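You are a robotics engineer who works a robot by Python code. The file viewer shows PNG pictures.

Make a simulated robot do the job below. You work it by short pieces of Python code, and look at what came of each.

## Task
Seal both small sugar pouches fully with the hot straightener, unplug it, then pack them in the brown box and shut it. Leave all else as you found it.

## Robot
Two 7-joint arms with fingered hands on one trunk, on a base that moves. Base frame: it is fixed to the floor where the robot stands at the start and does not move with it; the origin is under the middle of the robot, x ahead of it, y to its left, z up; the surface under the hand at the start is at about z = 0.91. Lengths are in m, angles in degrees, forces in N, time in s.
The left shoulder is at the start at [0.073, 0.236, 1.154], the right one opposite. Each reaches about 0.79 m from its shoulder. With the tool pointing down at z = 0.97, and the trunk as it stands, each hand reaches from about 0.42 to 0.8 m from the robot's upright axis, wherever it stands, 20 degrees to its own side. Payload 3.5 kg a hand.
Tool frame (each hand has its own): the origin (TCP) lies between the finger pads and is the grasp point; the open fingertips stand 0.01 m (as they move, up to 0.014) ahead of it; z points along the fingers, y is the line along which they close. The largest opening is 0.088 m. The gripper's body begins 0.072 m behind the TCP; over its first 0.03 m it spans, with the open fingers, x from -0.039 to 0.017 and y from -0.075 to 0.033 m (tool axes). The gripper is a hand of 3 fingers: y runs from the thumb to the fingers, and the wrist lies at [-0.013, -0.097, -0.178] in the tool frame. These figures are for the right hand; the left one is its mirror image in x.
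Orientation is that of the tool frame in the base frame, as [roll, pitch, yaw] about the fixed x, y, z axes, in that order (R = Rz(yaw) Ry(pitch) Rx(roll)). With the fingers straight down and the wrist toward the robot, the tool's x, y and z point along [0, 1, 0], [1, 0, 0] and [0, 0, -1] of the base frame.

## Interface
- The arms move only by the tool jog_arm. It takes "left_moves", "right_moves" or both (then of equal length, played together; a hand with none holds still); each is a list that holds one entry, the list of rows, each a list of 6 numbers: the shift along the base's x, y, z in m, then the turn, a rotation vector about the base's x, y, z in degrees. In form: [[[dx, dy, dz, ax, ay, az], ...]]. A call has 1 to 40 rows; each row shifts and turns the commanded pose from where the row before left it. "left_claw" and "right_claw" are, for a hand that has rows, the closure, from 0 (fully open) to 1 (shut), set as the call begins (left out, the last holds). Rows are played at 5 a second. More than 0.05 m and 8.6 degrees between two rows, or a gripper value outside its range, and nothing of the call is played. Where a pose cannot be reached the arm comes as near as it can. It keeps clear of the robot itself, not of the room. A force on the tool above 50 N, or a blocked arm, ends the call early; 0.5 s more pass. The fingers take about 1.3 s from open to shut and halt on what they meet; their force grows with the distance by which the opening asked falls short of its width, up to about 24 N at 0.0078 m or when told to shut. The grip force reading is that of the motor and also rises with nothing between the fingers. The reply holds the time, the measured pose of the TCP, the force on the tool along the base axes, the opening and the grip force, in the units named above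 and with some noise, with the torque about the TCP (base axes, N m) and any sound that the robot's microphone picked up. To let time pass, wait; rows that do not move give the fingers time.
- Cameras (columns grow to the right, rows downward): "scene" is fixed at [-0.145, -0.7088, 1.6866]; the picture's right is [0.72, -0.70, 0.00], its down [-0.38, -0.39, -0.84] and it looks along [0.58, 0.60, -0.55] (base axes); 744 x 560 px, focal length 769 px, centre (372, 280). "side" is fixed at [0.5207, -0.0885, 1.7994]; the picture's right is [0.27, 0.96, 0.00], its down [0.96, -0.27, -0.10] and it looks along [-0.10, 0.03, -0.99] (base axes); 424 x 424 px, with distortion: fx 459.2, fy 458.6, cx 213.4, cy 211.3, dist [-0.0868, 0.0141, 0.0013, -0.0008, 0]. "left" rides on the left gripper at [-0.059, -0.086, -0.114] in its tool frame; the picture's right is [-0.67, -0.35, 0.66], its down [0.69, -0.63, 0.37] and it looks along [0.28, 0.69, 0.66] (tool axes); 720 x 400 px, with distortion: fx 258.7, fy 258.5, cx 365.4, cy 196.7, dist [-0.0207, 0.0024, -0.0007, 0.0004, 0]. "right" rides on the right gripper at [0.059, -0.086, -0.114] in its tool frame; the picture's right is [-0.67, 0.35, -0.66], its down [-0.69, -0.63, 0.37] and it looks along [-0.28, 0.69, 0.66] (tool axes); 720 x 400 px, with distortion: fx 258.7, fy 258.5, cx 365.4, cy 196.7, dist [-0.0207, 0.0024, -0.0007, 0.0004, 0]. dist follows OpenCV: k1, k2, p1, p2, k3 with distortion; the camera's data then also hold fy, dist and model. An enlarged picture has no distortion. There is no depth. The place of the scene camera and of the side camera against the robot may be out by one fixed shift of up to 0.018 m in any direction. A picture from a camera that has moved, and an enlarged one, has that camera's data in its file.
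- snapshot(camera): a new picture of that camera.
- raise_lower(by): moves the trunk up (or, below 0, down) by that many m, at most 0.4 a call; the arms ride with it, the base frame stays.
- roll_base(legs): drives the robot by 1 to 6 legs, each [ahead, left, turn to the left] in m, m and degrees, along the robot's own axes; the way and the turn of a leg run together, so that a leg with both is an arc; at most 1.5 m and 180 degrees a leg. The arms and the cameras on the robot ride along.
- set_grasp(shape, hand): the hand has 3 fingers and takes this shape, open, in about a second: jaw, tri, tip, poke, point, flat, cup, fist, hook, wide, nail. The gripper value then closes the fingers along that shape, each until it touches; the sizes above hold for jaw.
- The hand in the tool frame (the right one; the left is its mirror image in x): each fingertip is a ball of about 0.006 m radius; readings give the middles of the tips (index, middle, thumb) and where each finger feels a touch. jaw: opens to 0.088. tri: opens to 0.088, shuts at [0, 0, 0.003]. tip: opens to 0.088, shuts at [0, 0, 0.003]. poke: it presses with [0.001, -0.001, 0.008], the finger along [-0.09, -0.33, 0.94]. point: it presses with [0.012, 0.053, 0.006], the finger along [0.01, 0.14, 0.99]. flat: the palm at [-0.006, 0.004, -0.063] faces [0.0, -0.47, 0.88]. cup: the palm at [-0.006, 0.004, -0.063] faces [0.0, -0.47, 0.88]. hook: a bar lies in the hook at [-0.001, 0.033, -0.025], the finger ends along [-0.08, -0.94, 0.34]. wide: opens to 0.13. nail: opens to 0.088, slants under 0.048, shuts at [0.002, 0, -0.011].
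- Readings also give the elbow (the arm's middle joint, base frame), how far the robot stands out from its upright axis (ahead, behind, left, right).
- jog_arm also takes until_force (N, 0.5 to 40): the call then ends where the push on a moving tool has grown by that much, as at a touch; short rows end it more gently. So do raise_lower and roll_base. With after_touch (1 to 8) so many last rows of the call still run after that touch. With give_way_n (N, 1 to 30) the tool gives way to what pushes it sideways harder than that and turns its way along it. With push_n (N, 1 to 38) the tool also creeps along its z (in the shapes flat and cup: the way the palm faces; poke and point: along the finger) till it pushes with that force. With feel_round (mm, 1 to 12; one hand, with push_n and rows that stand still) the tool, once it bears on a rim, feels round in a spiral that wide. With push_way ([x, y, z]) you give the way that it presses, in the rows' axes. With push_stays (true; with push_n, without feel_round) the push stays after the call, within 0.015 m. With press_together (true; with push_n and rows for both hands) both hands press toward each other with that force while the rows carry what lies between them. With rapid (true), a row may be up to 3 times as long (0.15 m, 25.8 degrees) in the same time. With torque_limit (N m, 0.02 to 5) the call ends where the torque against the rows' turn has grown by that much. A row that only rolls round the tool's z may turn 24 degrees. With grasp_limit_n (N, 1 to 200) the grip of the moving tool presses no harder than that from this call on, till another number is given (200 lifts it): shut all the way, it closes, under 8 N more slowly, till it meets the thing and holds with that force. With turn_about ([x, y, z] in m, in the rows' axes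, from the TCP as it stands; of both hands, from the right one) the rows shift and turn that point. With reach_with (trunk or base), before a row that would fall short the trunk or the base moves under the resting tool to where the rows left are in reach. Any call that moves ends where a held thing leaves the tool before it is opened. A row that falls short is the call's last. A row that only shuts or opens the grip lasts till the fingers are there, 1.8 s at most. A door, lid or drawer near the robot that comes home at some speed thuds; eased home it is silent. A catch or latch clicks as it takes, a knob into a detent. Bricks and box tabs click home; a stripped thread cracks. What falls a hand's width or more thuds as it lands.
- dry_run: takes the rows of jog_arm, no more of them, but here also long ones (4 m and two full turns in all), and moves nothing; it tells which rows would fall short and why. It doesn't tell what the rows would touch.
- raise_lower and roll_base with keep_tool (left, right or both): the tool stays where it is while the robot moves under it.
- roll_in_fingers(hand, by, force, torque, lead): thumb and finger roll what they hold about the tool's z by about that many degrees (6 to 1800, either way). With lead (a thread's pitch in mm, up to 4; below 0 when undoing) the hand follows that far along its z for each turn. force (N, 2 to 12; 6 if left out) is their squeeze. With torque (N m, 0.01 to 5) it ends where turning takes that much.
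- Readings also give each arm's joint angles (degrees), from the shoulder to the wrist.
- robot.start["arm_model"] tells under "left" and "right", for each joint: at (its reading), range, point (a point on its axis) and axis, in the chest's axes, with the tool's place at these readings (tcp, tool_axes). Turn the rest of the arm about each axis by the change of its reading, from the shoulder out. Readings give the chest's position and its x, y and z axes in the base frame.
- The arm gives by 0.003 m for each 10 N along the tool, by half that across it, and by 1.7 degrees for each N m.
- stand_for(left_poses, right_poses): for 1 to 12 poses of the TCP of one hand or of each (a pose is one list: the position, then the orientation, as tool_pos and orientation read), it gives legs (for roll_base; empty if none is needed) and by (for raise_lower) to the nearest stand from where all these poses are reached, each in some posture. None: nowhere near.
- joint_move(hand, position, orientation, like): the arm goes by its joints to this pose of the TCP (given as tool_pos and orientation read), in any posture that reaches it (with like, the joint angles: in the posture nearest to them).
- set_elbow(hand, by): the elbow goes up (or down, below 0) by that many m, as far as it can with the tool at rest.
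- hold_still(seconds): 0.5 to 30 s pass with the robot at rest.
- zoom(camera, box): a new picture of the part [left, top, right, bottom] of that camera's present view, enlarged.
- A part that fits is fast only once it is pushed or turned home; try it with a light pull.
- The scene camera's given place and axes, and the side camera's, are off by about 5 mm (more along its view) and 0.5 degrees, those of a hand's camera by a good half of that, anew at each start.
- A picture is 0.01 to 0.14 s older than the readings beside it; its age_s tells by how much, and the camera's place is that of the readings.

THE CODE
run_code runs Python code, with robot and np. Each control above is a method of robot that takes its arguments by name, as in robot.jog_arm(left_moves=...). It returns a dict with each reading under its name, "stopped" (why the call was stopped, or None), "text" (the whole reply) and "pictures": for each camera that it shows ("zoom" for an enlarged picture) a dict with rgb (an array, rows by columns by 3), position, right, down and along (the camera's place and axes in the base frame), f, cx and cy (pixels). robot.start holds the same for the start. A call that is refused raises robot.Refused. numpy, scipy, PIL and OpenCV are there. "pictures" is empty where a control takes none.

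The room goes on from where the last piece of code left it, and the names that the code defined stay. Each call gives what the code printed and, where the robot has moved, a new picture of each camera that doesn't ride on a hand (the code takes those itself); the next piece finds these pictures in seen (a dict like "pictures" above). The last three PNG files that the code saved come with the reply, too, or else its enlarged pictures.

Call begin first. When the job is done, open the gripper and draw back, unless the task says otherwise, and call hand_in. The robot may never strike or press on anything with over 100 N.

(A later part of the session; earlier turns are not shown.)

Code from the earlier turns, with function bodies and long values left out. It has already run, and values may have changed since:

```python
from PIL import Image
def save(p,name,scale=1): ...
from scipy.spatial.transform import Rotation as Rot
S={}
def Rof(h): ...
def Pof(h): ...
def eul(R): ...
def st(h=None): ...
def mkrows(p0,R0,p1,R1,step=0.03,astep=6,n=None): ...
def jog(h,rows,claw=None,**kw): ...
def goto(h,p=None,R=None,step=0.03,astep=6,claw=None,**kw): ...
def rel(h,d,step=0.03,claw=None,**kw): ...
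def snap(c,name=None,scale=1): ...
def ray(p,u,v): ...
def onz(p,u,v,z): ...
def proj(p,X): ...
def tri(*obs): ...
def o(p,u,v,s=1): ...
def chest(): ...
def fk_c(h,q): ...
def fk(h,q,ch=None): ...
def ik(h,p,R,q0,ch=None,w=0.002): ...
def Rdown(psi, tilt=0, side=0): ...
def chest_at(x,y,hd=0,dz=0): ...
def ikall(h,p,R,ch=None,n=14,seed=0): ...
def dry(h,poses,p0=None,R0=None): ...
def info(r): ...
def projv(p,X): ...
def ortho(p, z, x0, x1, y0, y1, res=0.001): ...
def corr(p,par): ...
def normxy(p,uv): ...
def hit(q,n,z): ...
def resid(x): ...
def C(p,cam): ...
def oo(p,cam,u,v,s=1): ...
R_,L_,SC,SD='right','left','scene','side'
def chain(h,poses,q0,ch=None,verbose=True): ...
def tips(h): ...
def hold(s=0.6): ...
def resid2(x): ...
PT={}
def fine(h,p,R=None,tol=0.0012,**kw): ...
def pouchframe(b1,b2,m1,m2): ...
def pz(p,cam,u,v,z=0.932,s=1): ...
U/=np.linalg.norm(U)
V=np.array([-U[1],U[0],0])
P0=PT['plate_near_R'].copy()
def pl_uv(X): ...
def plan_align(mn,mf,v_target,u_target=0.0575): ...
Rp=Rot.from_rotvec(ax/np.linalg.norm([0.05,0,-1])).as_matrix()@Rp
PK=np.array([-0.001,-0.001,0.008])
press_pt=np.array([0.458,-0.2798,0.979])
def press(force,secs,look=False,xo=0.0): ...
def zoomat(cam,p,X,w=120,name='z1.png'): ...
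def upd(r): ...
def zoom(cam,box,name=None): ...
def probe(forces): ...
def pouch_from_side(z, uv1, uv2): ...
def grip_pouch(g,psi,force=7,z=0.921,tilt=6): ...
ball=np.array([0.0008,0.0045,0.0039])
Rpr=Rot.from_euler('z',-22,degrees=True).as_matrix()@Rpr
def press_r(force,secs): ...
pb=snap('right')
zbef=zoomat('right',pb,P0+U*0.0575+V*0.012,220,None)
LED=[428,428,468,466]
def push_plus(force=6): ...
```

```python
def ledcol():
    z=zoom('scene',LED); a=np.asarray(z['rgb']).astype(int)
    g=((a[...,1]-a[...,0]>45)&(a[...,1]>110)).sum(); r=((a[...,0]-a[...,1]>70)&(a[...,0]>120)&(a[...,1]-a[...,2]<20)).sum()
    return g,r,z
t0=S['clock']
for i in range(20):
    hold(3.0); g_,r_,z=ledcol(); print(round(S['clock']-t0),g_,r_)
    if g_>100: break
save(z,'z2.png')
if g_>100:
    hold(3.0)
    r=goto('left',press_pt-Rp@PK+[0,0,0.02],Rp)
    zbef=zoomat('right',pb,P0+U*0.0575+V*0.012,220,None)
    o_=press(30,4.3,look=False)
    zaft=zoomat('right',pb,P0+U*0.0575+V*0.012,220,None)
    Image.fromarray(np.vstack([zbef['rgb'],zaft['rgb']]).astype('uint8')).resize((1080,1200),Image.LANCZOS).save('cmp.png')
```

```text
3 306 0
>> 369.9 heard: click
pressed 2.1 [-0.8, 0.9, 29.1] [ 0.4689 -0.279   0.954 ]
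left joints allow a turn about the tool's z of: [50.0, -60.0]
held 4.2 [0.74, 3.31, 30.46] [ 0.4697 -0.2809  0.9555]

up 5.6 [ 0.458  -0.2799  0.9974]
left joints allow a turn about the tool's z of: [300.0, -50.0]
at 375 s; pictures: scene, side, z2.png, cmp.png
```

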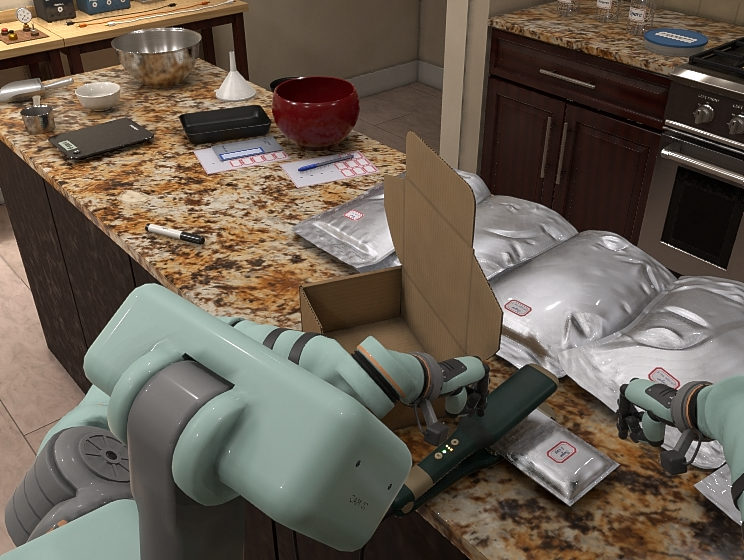

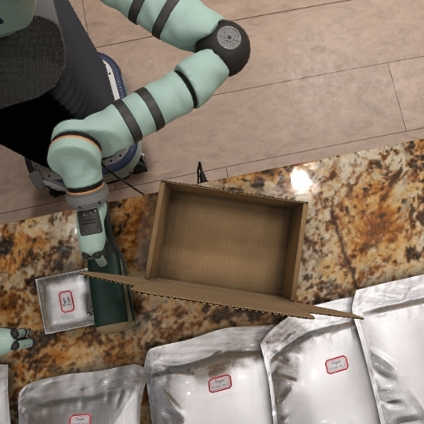

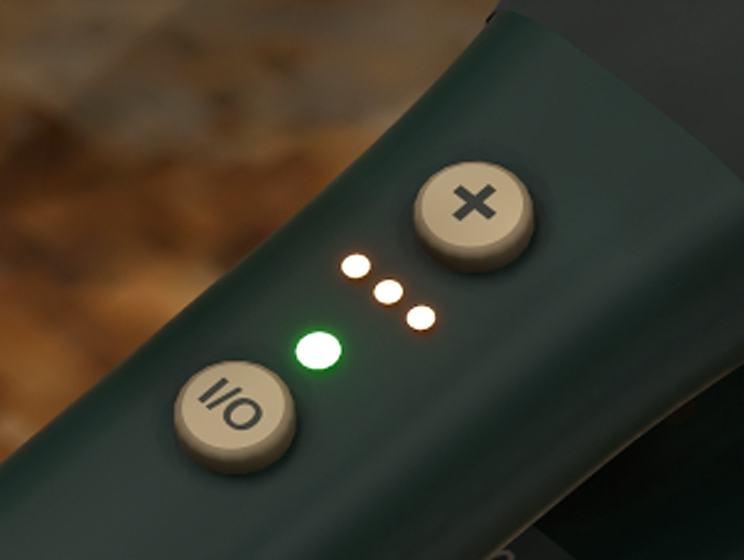

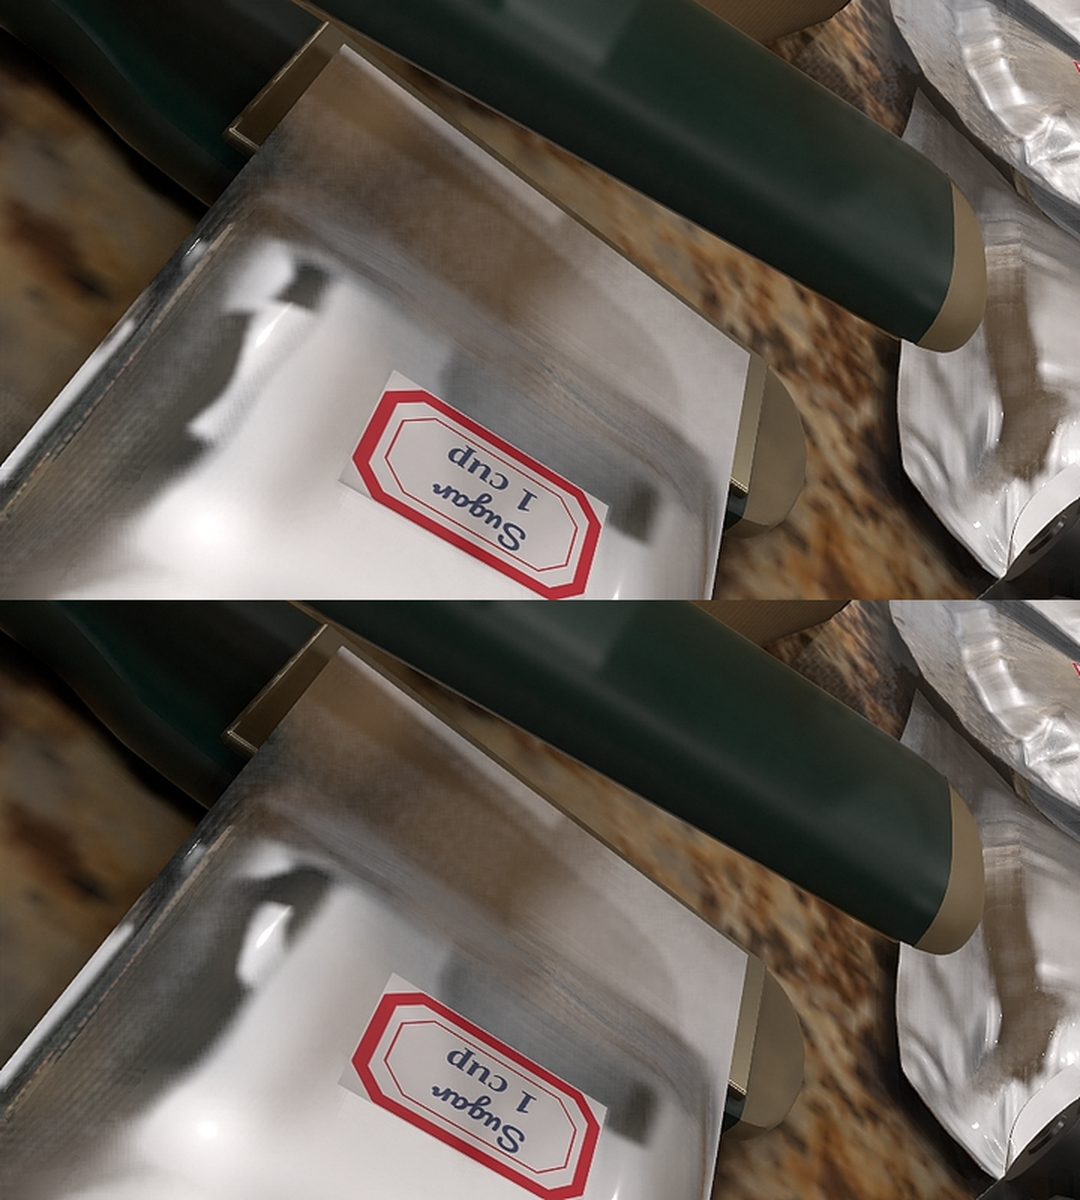

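```python
zg2=zoom('side',[0,240,130,370],None)
bc=P0+U*0.0585+V*(0.0435-0.160); bc[2]=0.932
print(proj(C(zg2,SD),bc)*2)
Rn=Rot.from_euler('z',0,degrees=True).as_matrix()@Rpr
sp=bc-V*0.016
r=goto('right',sp-Rn@ball+[0,0,0.05],Rn)
for i in range(2): r=goto('right',Pof('right')+sp-tips('right')[0],Rn,step=0.01); hold(0.5)
print(tips('right'),sp,S['right_mean force'])
zg2=zoom('side',[0,240,130,370],None); save(zg2,'z3.png',2)
zg=zoom('scene',[500,380,700,530],'z1.png')
```

```text
[275.3727 430.6554]
[[ 0.5169 -0.4424  0.9331]
 [ 0.5201 -0.4637  0.9701]
 [ 0.5088 -0.457   0.9658]] [ 0.5149 -0.4417  0.932 ] [0.23, -0.07, 0.19]
at 380 s; pictures: scene, side, z3.png, z1.png
```

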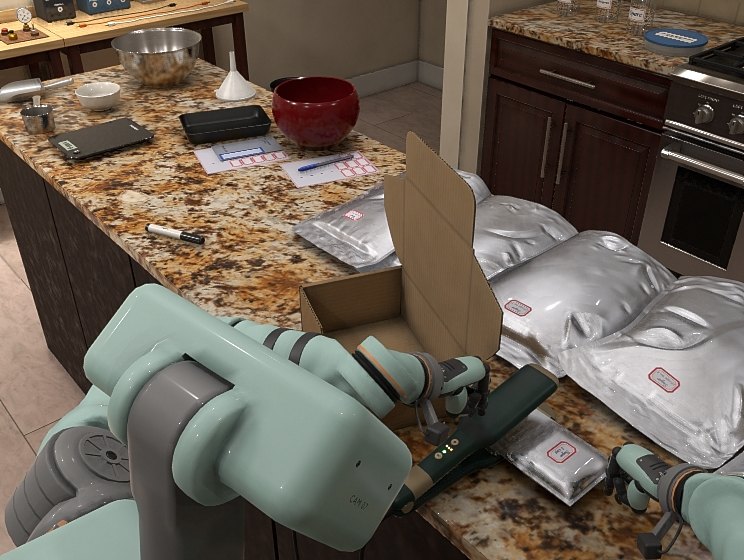

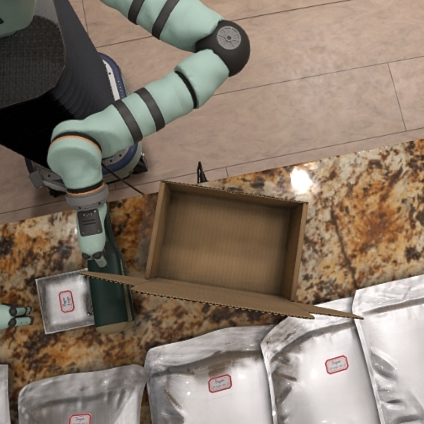

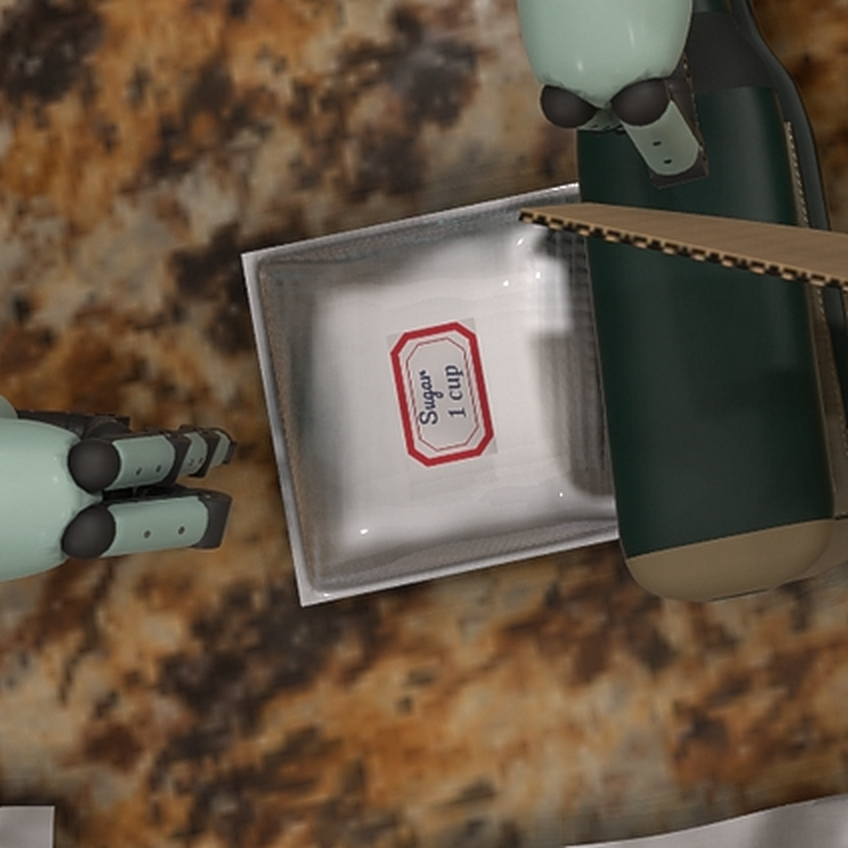

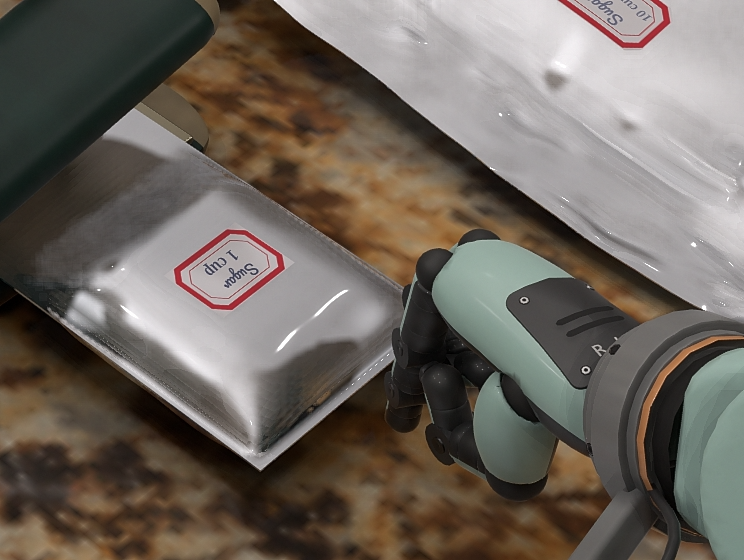

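```python
r=rel('right',V*0.008+[0,0,-0.004],step=0.003); hold(0.5); print(S['right_mean force'])
tp=tips('left')[0]; start=np.array([0.4595,-0.2800,0.988])
r=goto('left',Pof('left')+start-tp,step=0.01)
r=jog('left',[list(U*0.001+[0,0,-0.0048])+[0,0,0]]*5)
t0=S['clock']
r=jog('left',[[0]*6]*7,push_n=28,push_way=[0,0,-1],push_stays=True)
r=jog('right',[list(V*0.002)+[0,0,0]]*4+[[0]*6]*3); print(S['right_mean force'],S['right_wrist_force'],S['left_wrist_force'],S.get('right_touch'),tips('right')[0])
zg3=zoom('side',[0,240,130,370],None)
r=upd(robot.jog_arm(left_moves=[[[0,0,0.014,0,0,0]]+[list(-U*0.002+[0,0,0.01])+[0,0,0]]*3+[[0,0,0.012,0,0,0]]],right_moves=[[list(-V*0.008)+[0,0,0]]*2+[[0]*6]*3])); print(S['clock']-t0)
save(zg3,'z3.png',2)
zg=zoom('scene',[480,390,600,480],'z1.png')
```

```text
[0.01, 0.33, -0.28]
>> 383.6 heard: click
[0.55, -2.42, -1.29] [0.0, -1.3, -2.4] [0.3, 1.6, 29.0] [[0.0039, 0.0037, 0.0018], None, None] [ 0.5127 -0.4305  0.9278]
5.0
at 389 s; pictures: scene, side, z3.png, z1.png
```

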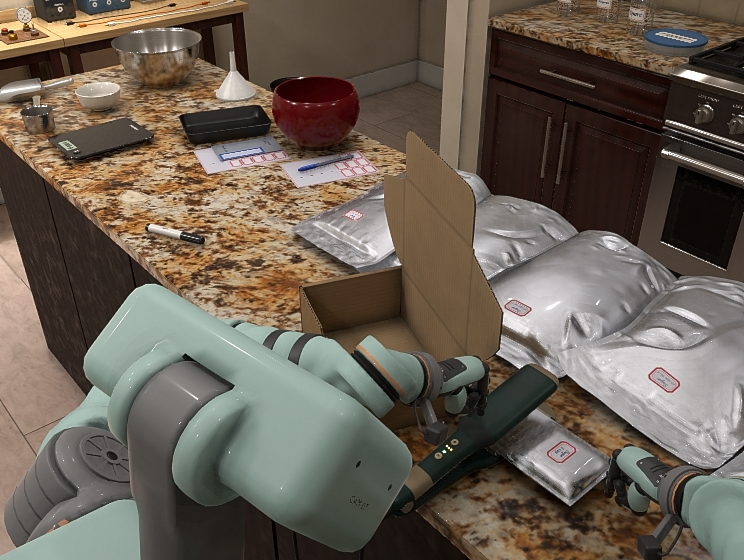

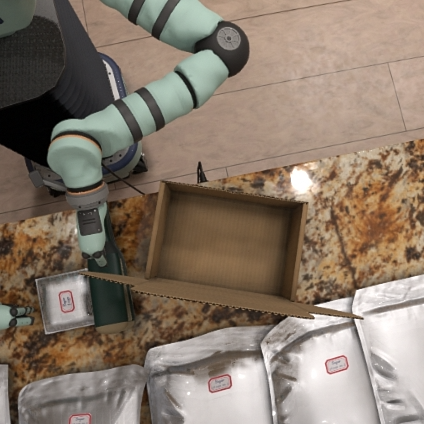

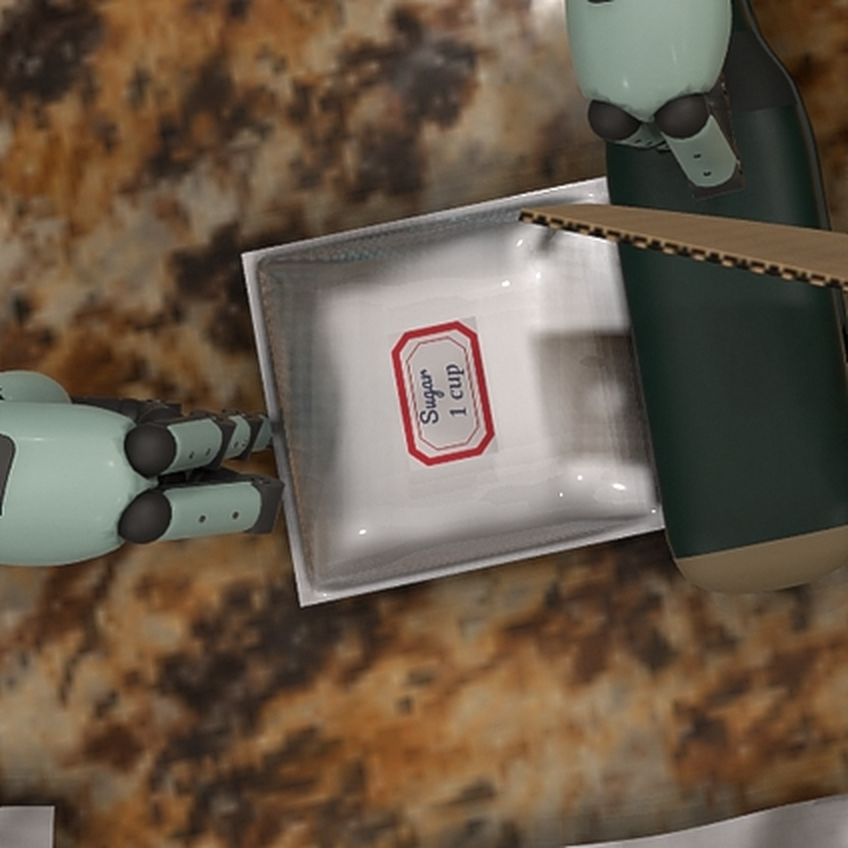

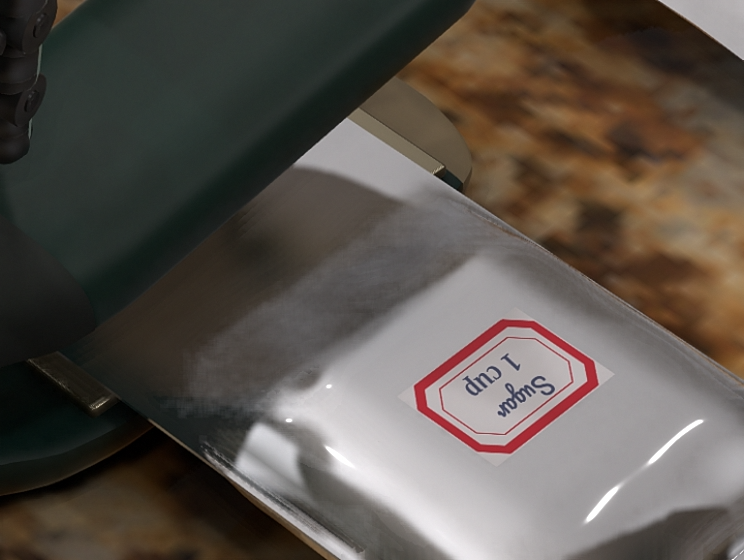

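```python
r=goto('left',[0.40,-0.20,1.12],Rdown(-4,10)); 
r=rel('right',[0,-0.01,0.07],step=0.02)
r=goto('right',[0.52,-0.44,1.03],Rdown(-4,6))
r=upd(robot.set_grasp(shape='wide',hand='right'))
zg2=zoom('side',[0,240,130,370],None)
bc,ang,d=pouch_from_side(zg2,(242,253),(302,607)); print(pl_uv(bc),ang)
grip_pouch(bc+0.06*d,ang,force=10)
r=rel('right',-V*0.10,step=0.003); st('right')
zg2=zoom('side',[0,240,130,370],None); save(zg2,'z3.png',2); z_p1_after=zg2
pg=snap('right','r.png',1.5)
```

```text
[ 0.058  -0.1173  0.932 ] -3.671452139600849
right pos [0.5213, -0.3678, 0.9211] ori [174.3, 0.3, 86.4] F [0.1, 0.4, 3.5] T [0.02, 0.15, -0.03] gap 0.103 gf 10.1 j [90.3, 17.5, -73.4, 70.5, 67.7, -92.2, 108.0] elb [0.2818, -0.637, 1.1117]
t 404.4 stopped None
[-0.29, 0.33, 2.74] [[0.0061, 0.0517, -0.0081], [-0.0091, 0.0495, -0.006], [-0.0001, -0.0541, -0.0152]]
right pos [0.5147, -0.4653, 0.9233] ori [174.2, 0.2, 86.4] F [0.7, 3.0, 5.4] T [0.04, 0.16, -0.09] gap 0.1025 gf 9.3 j [85.1, 35.3, -72.8, 89.3, 68.0, -92.2, 108.4] elb [0.2766, -0.7334, 1.1133]
t 411.5 stopped None
at 412 s; pictures: scene, side, z3.png, r.png
```

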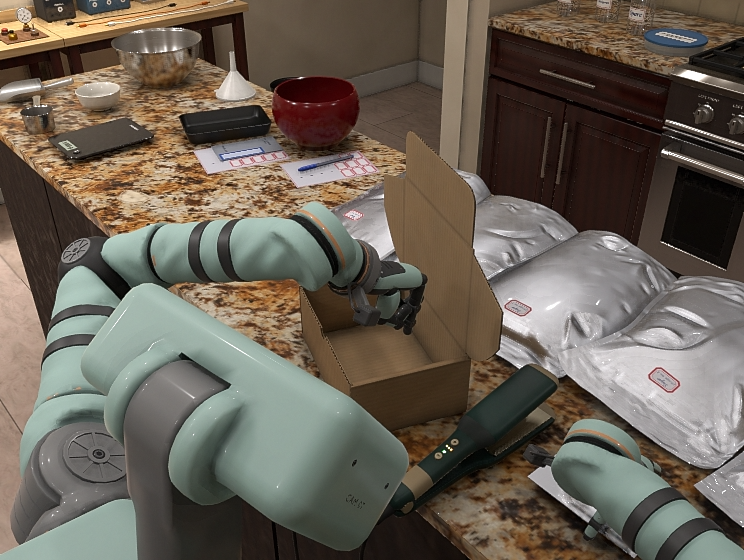

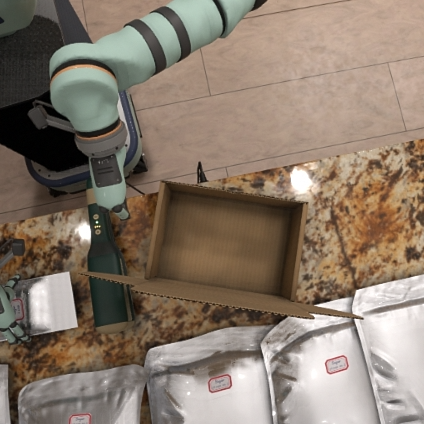

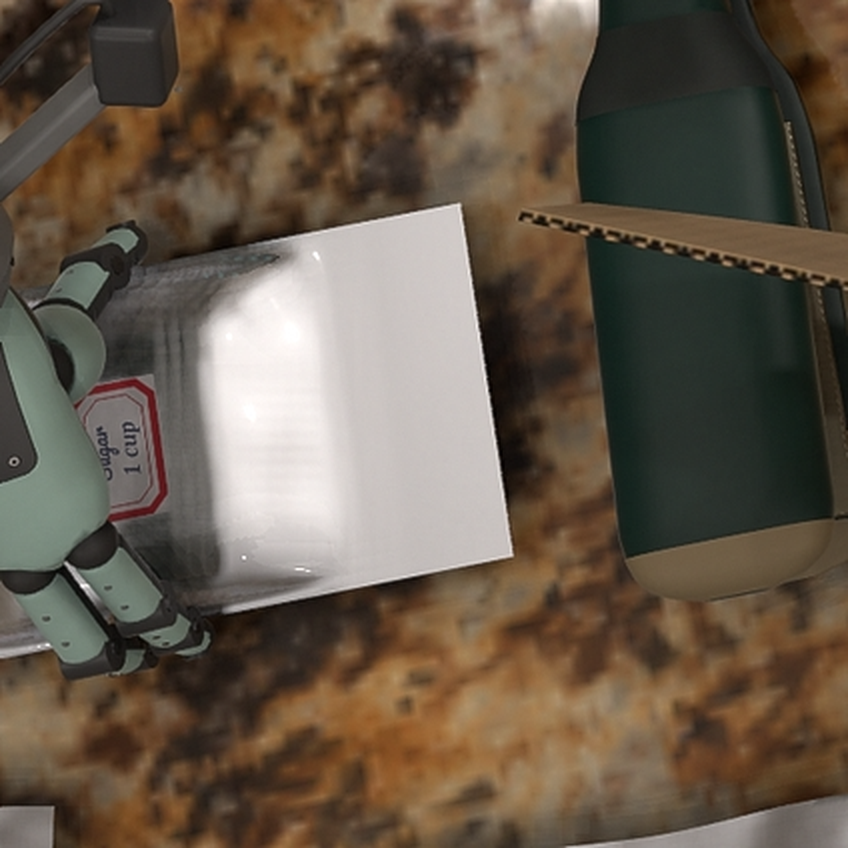

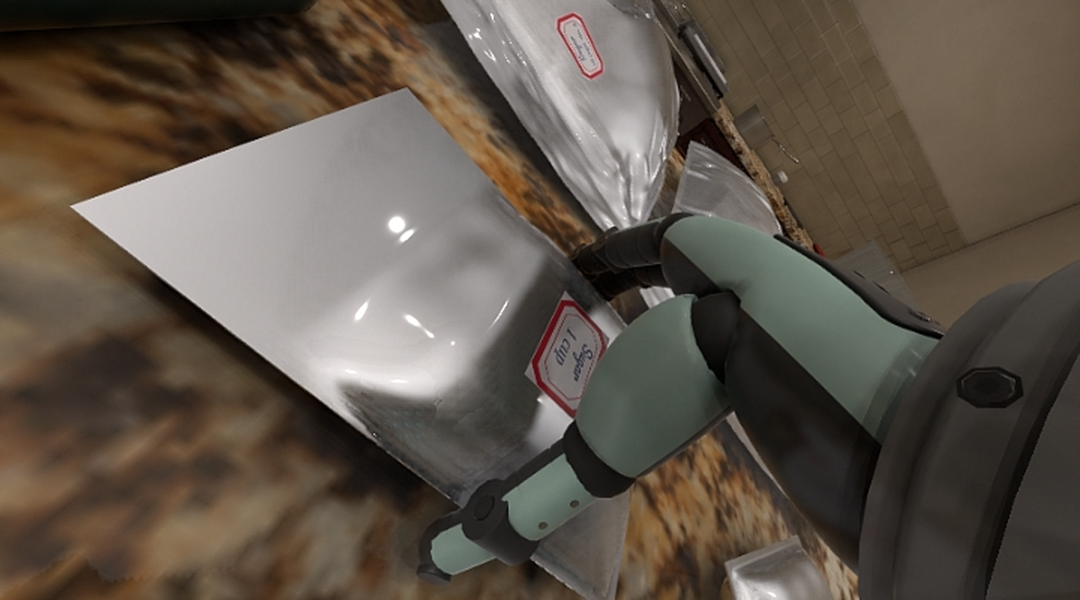

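```python
r=goto('right',[0.485,-0.465,0.923],Rdown(40,6),step=0.004,astep=2.5)
r=goto('right',[0.43,-0.44,0.923],Rdown(86,6),step=0.004,astep=2.5); hold(0.5); st('right')
pg=snap('right','r.png',1.5)
zg2=zoom('side',[0,180,130,310],None); save(zg2,'z3.png',2)
```

```text
right pos [0.4309, -0.4416, 0.9245] ori [174.0, -0.1, 175.8] F [-0.4, -1.9, 5.6] T [-0.27, -0.02, -0.01] gap 0.1029 gf 9.9 j [77.0, 43.4, -63.5, 87.1, 119.4, -62.8, -18.7] elb [0.2594, -0.7858, 1.0964]
t 420.5 stopped None
at 420 s; pictures: scene, side, r.png, z3.png
```

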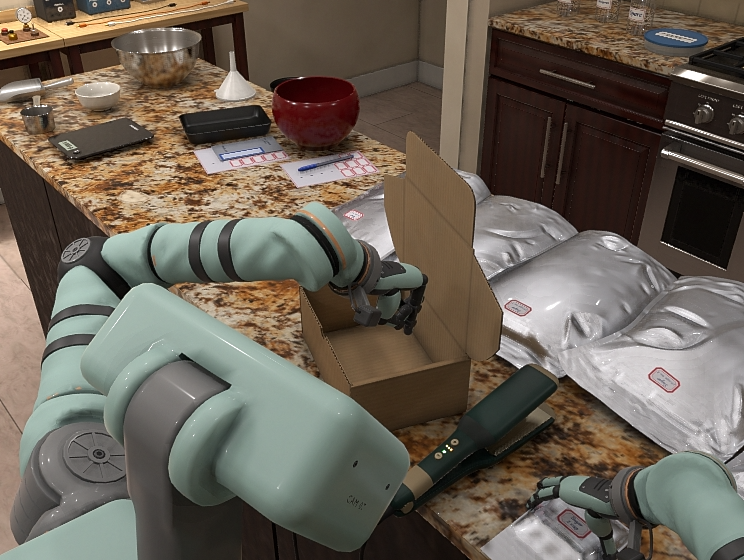

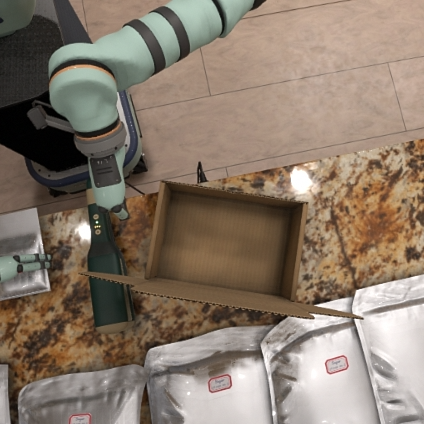

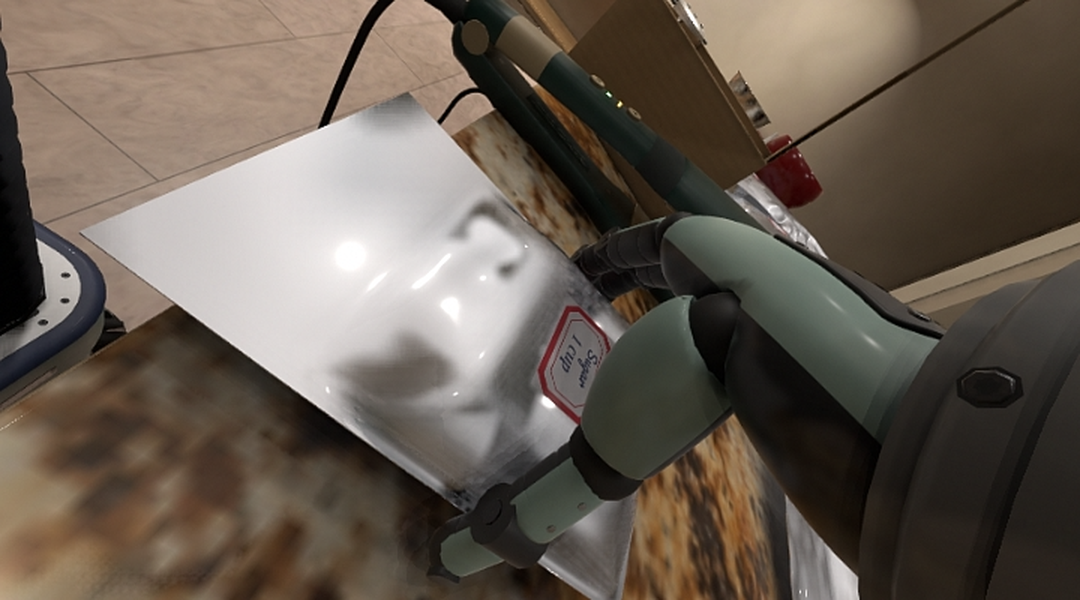

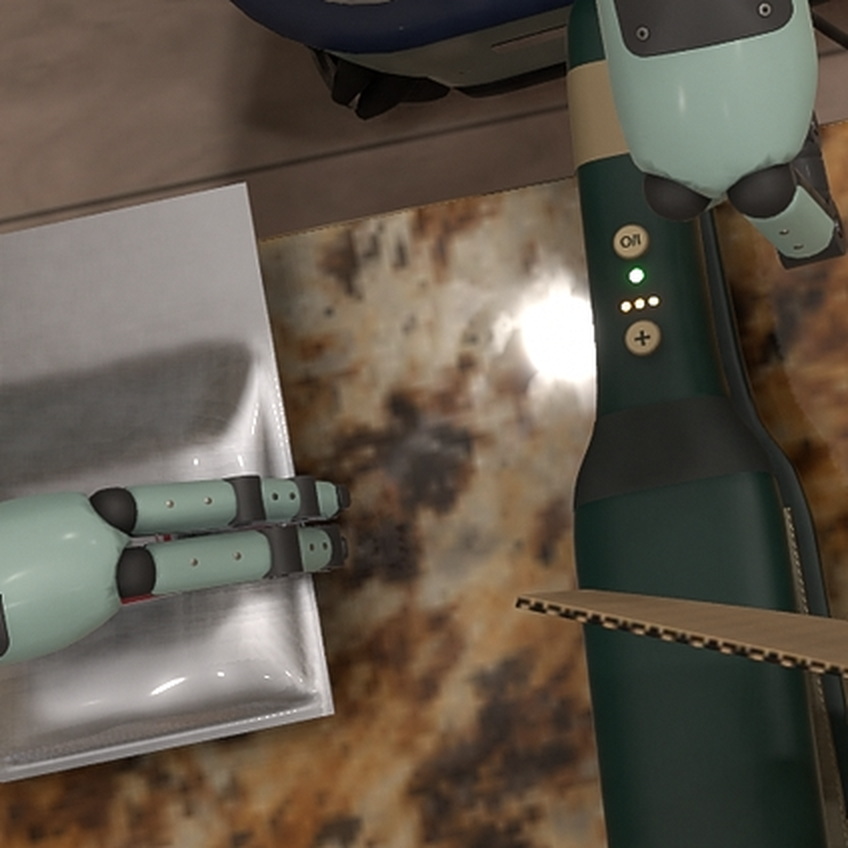

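```python
E0=pz(zg2,SD,262,241,0.905,s=2); print('edge',E0,'mouth',pz(zg2,SD,246,182,s=2),'bottom',pz(zg2,SD,333,714,s=2))
bx=pz(zg2,SD,333,714,s=2)[0]
dx=(E0[0]+0.098)-bx; print(dx)
r=rel('right',[dx,0.005,0],step=0.003)
r=jog('right',[[0]*6]*6,claw=0.0); hold(0.6)
r=rel('right',[0,0,0.08],step=0.02)
r=goto('right',[0.47,-0.70,1.06],Rdown(95,6)); 
pg=snap('right','r.png',1.5)
```

```text
edge [ 0.3445 -0.3977  0.905 ] mouth [ 0.331  -0.3889  0.932 ] bottom [ 0.4917 -0.4006  0.932 ]
-0.04915135128034942
at 432 s; pictures: scene, side, r.png
```

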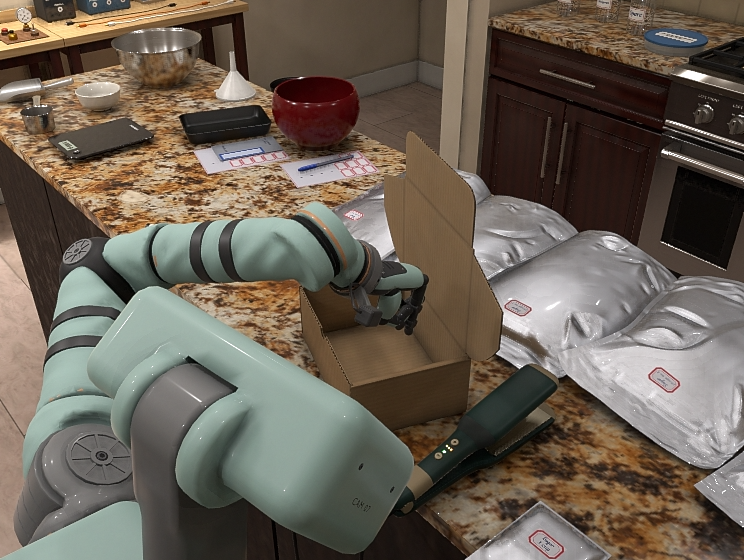

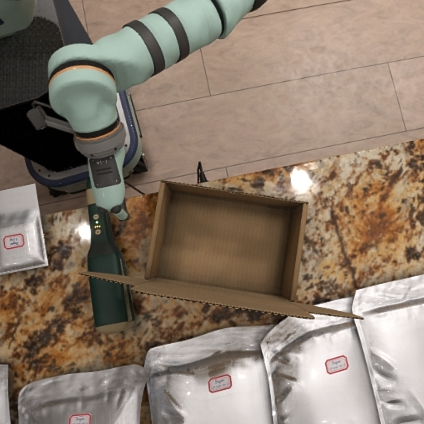

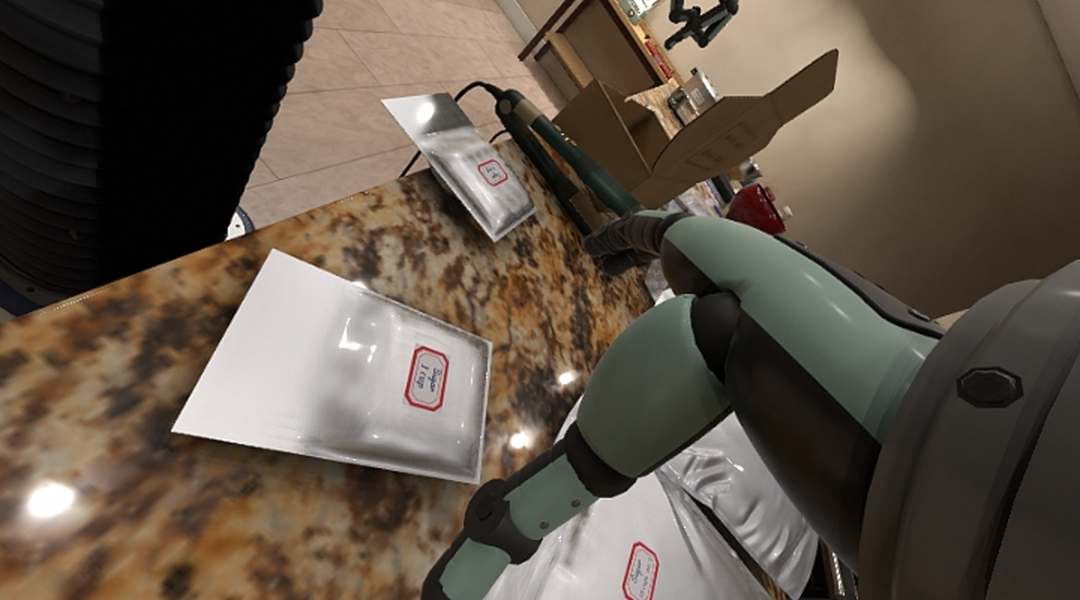

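```python
cs=[pz(pg,R_,*uv,s=1.5) for uv in [(492,342),(479,485),(273,248),(170,431)]]
b,m,hd,d=pouchframe(*cs); print(b,m,hd)
print('p1',[pz(pg,R_,*uv,s=1.5) for uv in [(381,99),(446,91),(537,208),(495,242)]])
psi=(hd-90)%360; g=b+0.055*d
dry('right',[([g[0],g[1],0.922],Rdown(psi,6)),([0.48,-0.645,0.922],Rdown(40,6)),([0.505,-0.62,0.922],Rdown(-4,6)),([0.518,-0.43,0.922],Rdown(-4,6))])
grip_pouch(g,psi,force=10)
pg=snap('right','r.png',1.5)
```

```text
[ 0.516  -0.6338  0.932 ] [ 0.3741 -0.7066  0.932 ] -152.82767067669266
p1 [array([ 0.2767, -0.4845,  0.932 ]), array([ 0.2828, -0.3841,  0.932 ]), array([ 0.4424, -0.3936,  0.932 ]), array([ 0.4367, -0.4969,  0.932 ])]
13 every row is in reach
right fingertips at the last pose, as now bent (base frame): [[0.585, -0.43, 0.94], [0.585, -0.444, 0.939], [0.444, -0.426, 0.927]]
right pos [0.4655, -0.6573, 0.9226] ori [174.0, 0.0, -153.1] F [-0.2, -0.2, 2.4] T [0.07, 0.06, 0.0] gap 0.1009 gf 10.0 j [70.5, 44.9, -43.3, 51.2, 154.2, -125.7, -51.9] elb [0.24, -0.8031, 1.0849]
t 441.4 stopped None
[0.35, -0.33, 1.28] [[0.0052, 0.0531, -0.0036], [-0.0092, 0.0521, -0.0029], [0.001, -0.0522, -0.0157]]
at 441 s; pictures: scene, side, r.png
```

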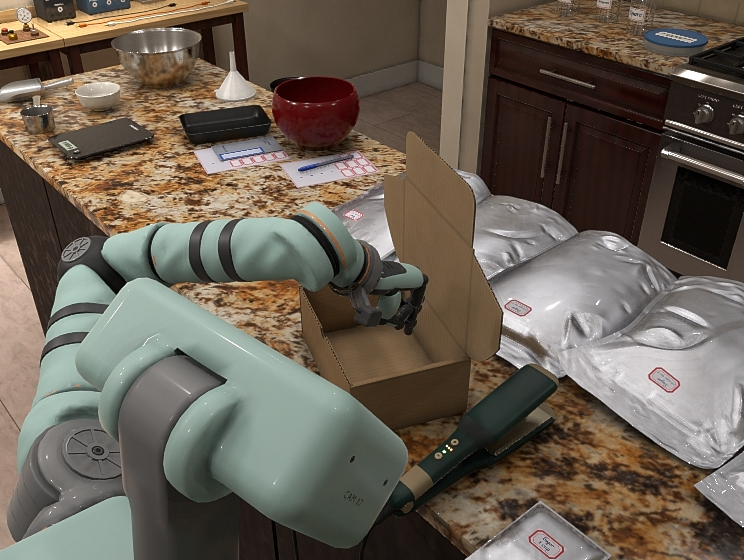

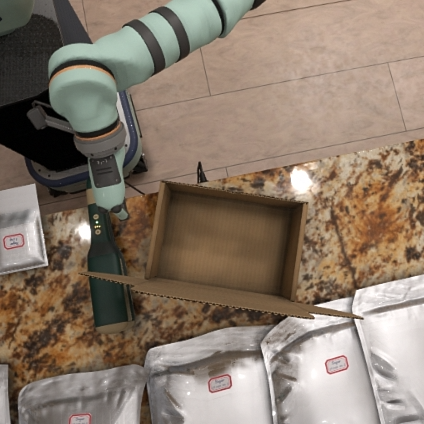

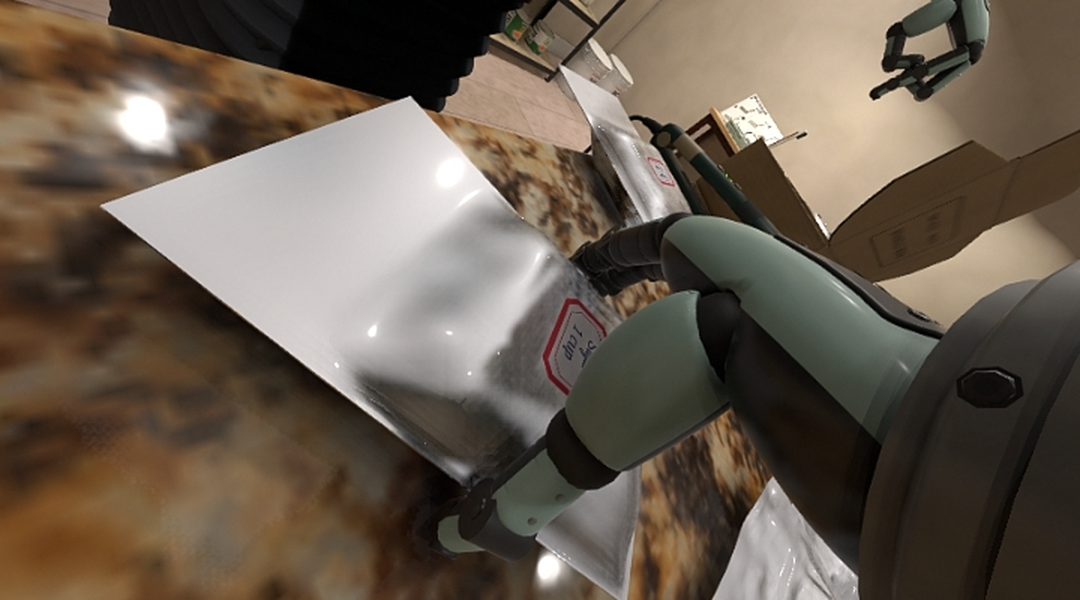

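```python
r=goto('right',[0.475,-0.65,0.9225],Rdown(45,6),step=0.004,astep=2.5); st('right')
r=goto('right',[0.505,-0.62,0.9225],Rdown(-4,6),step=0.004,astep=2.5); st('right')
r=goto('right',[0.516,-0.53,0.9225],Rdown(-4.4,6),step=0.004,astep=2.5); hold(0.5); st('right')
pg=snap('right','r.png',1.5)
zg2=zoom('side',[0,240,130,370],None); save(zg2,'z3.png',2)
```

```text
right pos [0.4732, -0.6491, 0.9225] ori [173.9, 0.0, 135.5] F [-1.0, 0.3, 1.0] T [0.06, -0.01, 0.07] gap 0.1007 gf 10.3 j [53.0, 63.7, -40.7, 97.2, 97.5, -61.0, 8.2] elb [0.1599, -0.8981, 1.075]
t 447.5 stopped None
right pos [0.5059, -0.6193, 0.923] ori [174.2, 0.1, 85.9] F [-1.4, -0.9, 1.2] T [0.05, -0.04, -0.01] gap 0.1008 gf 10.0 j [60.5, 51.4, -47.6, 102.2, 62.6, -92.2, 89.1] elb [0.2072, -0.8428, 1.0561]
t 452.0 stopped None
right pos [0.516, -0.5295, 0.923] ori [173.9, 0.1, 85.4] F [0.1, -2.0, 2.8] T [0.02, -0.13, -0.03] gap 0.1008 gf 10.1 j [67.0, 37.3, -51.4, 94.6, 60.1, -100.2, 96.9] elb [0.2438, -0.7695, 1.0457]
t 457.3 stopped None
at 457 s; pictures: scene, side, r.png, z3.png
```

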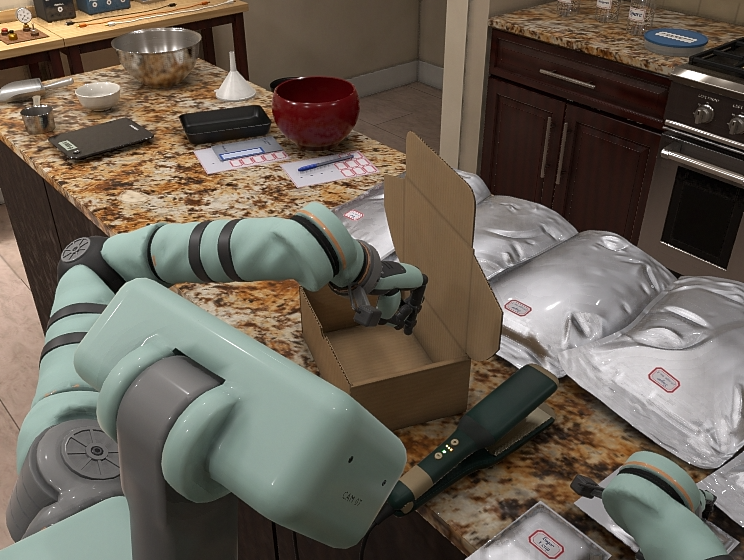

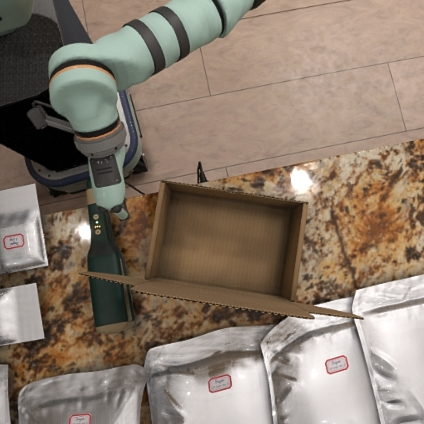

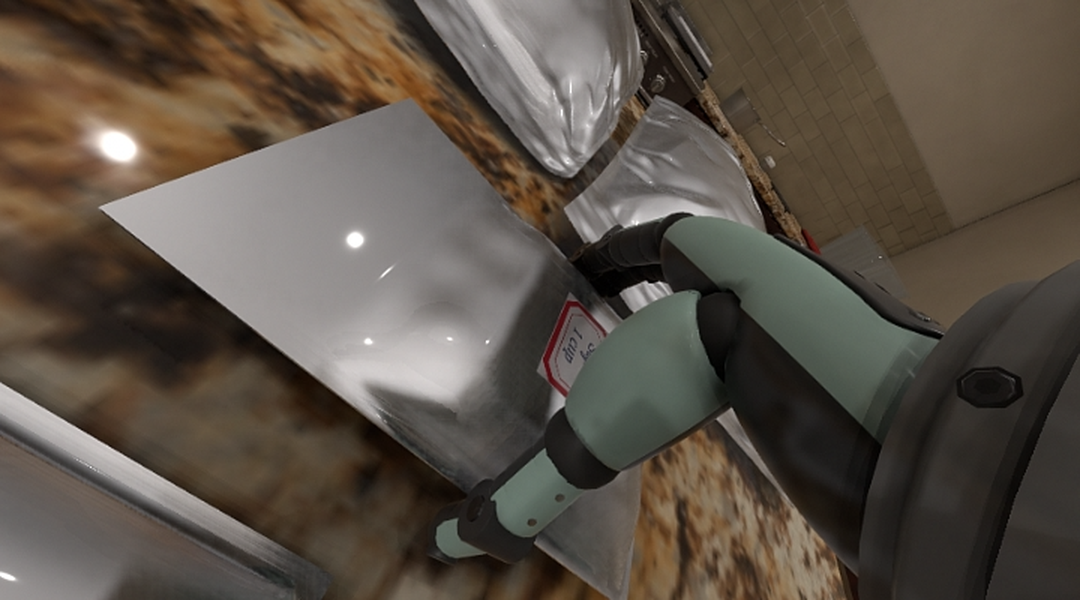

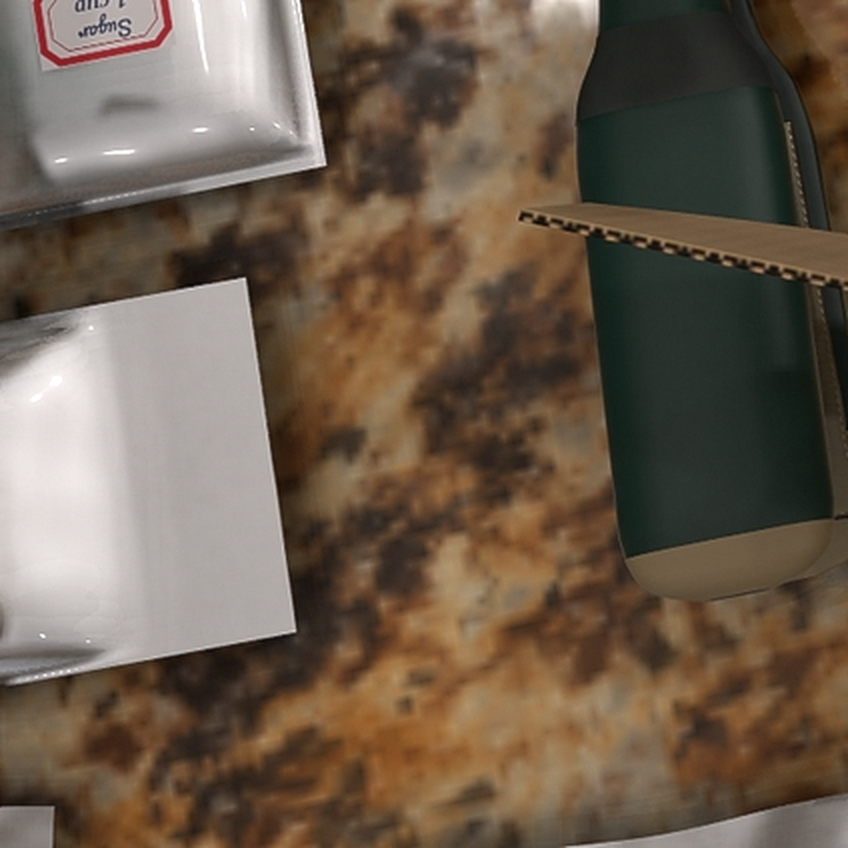

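```python
mn,e1=tri(oo(pg,R_,99,207,1.5),oo(zg2,SD,246,277,2)); mf,e2=tri(oo(pg,R_,410,98,1.5),oo(zg2,SD,296,632,2))
print(pl_uv(mn),e1,pl_uv(mf),e2)
pt,Rt=plan_align(mn,mf,-0.053,0.056); pt[2]=0.9225
r=goto('right',pt,Rt,step=0.003,astep=1.0); hold(0.5)
z_p2_before=zoom('side',[0,240,130,370],None)
Image.fromarray(np.hstack([z_p1_after['rgb'],z_p2_before['rgb']]).astype('uint8')).resize((1272,636),Image.LANCZOS).save('cmp.png')
r=rel('right',V*0.036,step=0.003); hold(0.5); st('right')
pg=snap('right','r.png',1.5)
zg2=zoom('side',[0,240,130,370],None); save(zg2,'z3.png',2)
```

```text
[ 0.0118 -0.1177  0.9316] [0.0007, 0.0007] [ 0.1173 -0.1193  0.9308] [0.0008, 0.0008]
right pos [0.5158, -0.4266, 0.9219] ori [173.8, 0.2, 86.3] F [-0.3, -1.4, 1.5] T [0.03, -0.09, 0.0] gap 0.101 gf 9.6 j [74.3, 21.8, -55.2, 82.5, 57.7, -103.4, 101.9] elb [0.2638, -0.6844, 1.0504]
t 465.7 stopped None
at 466 s; pictures: scene, side, cmp.png, r.png, z3.png
```

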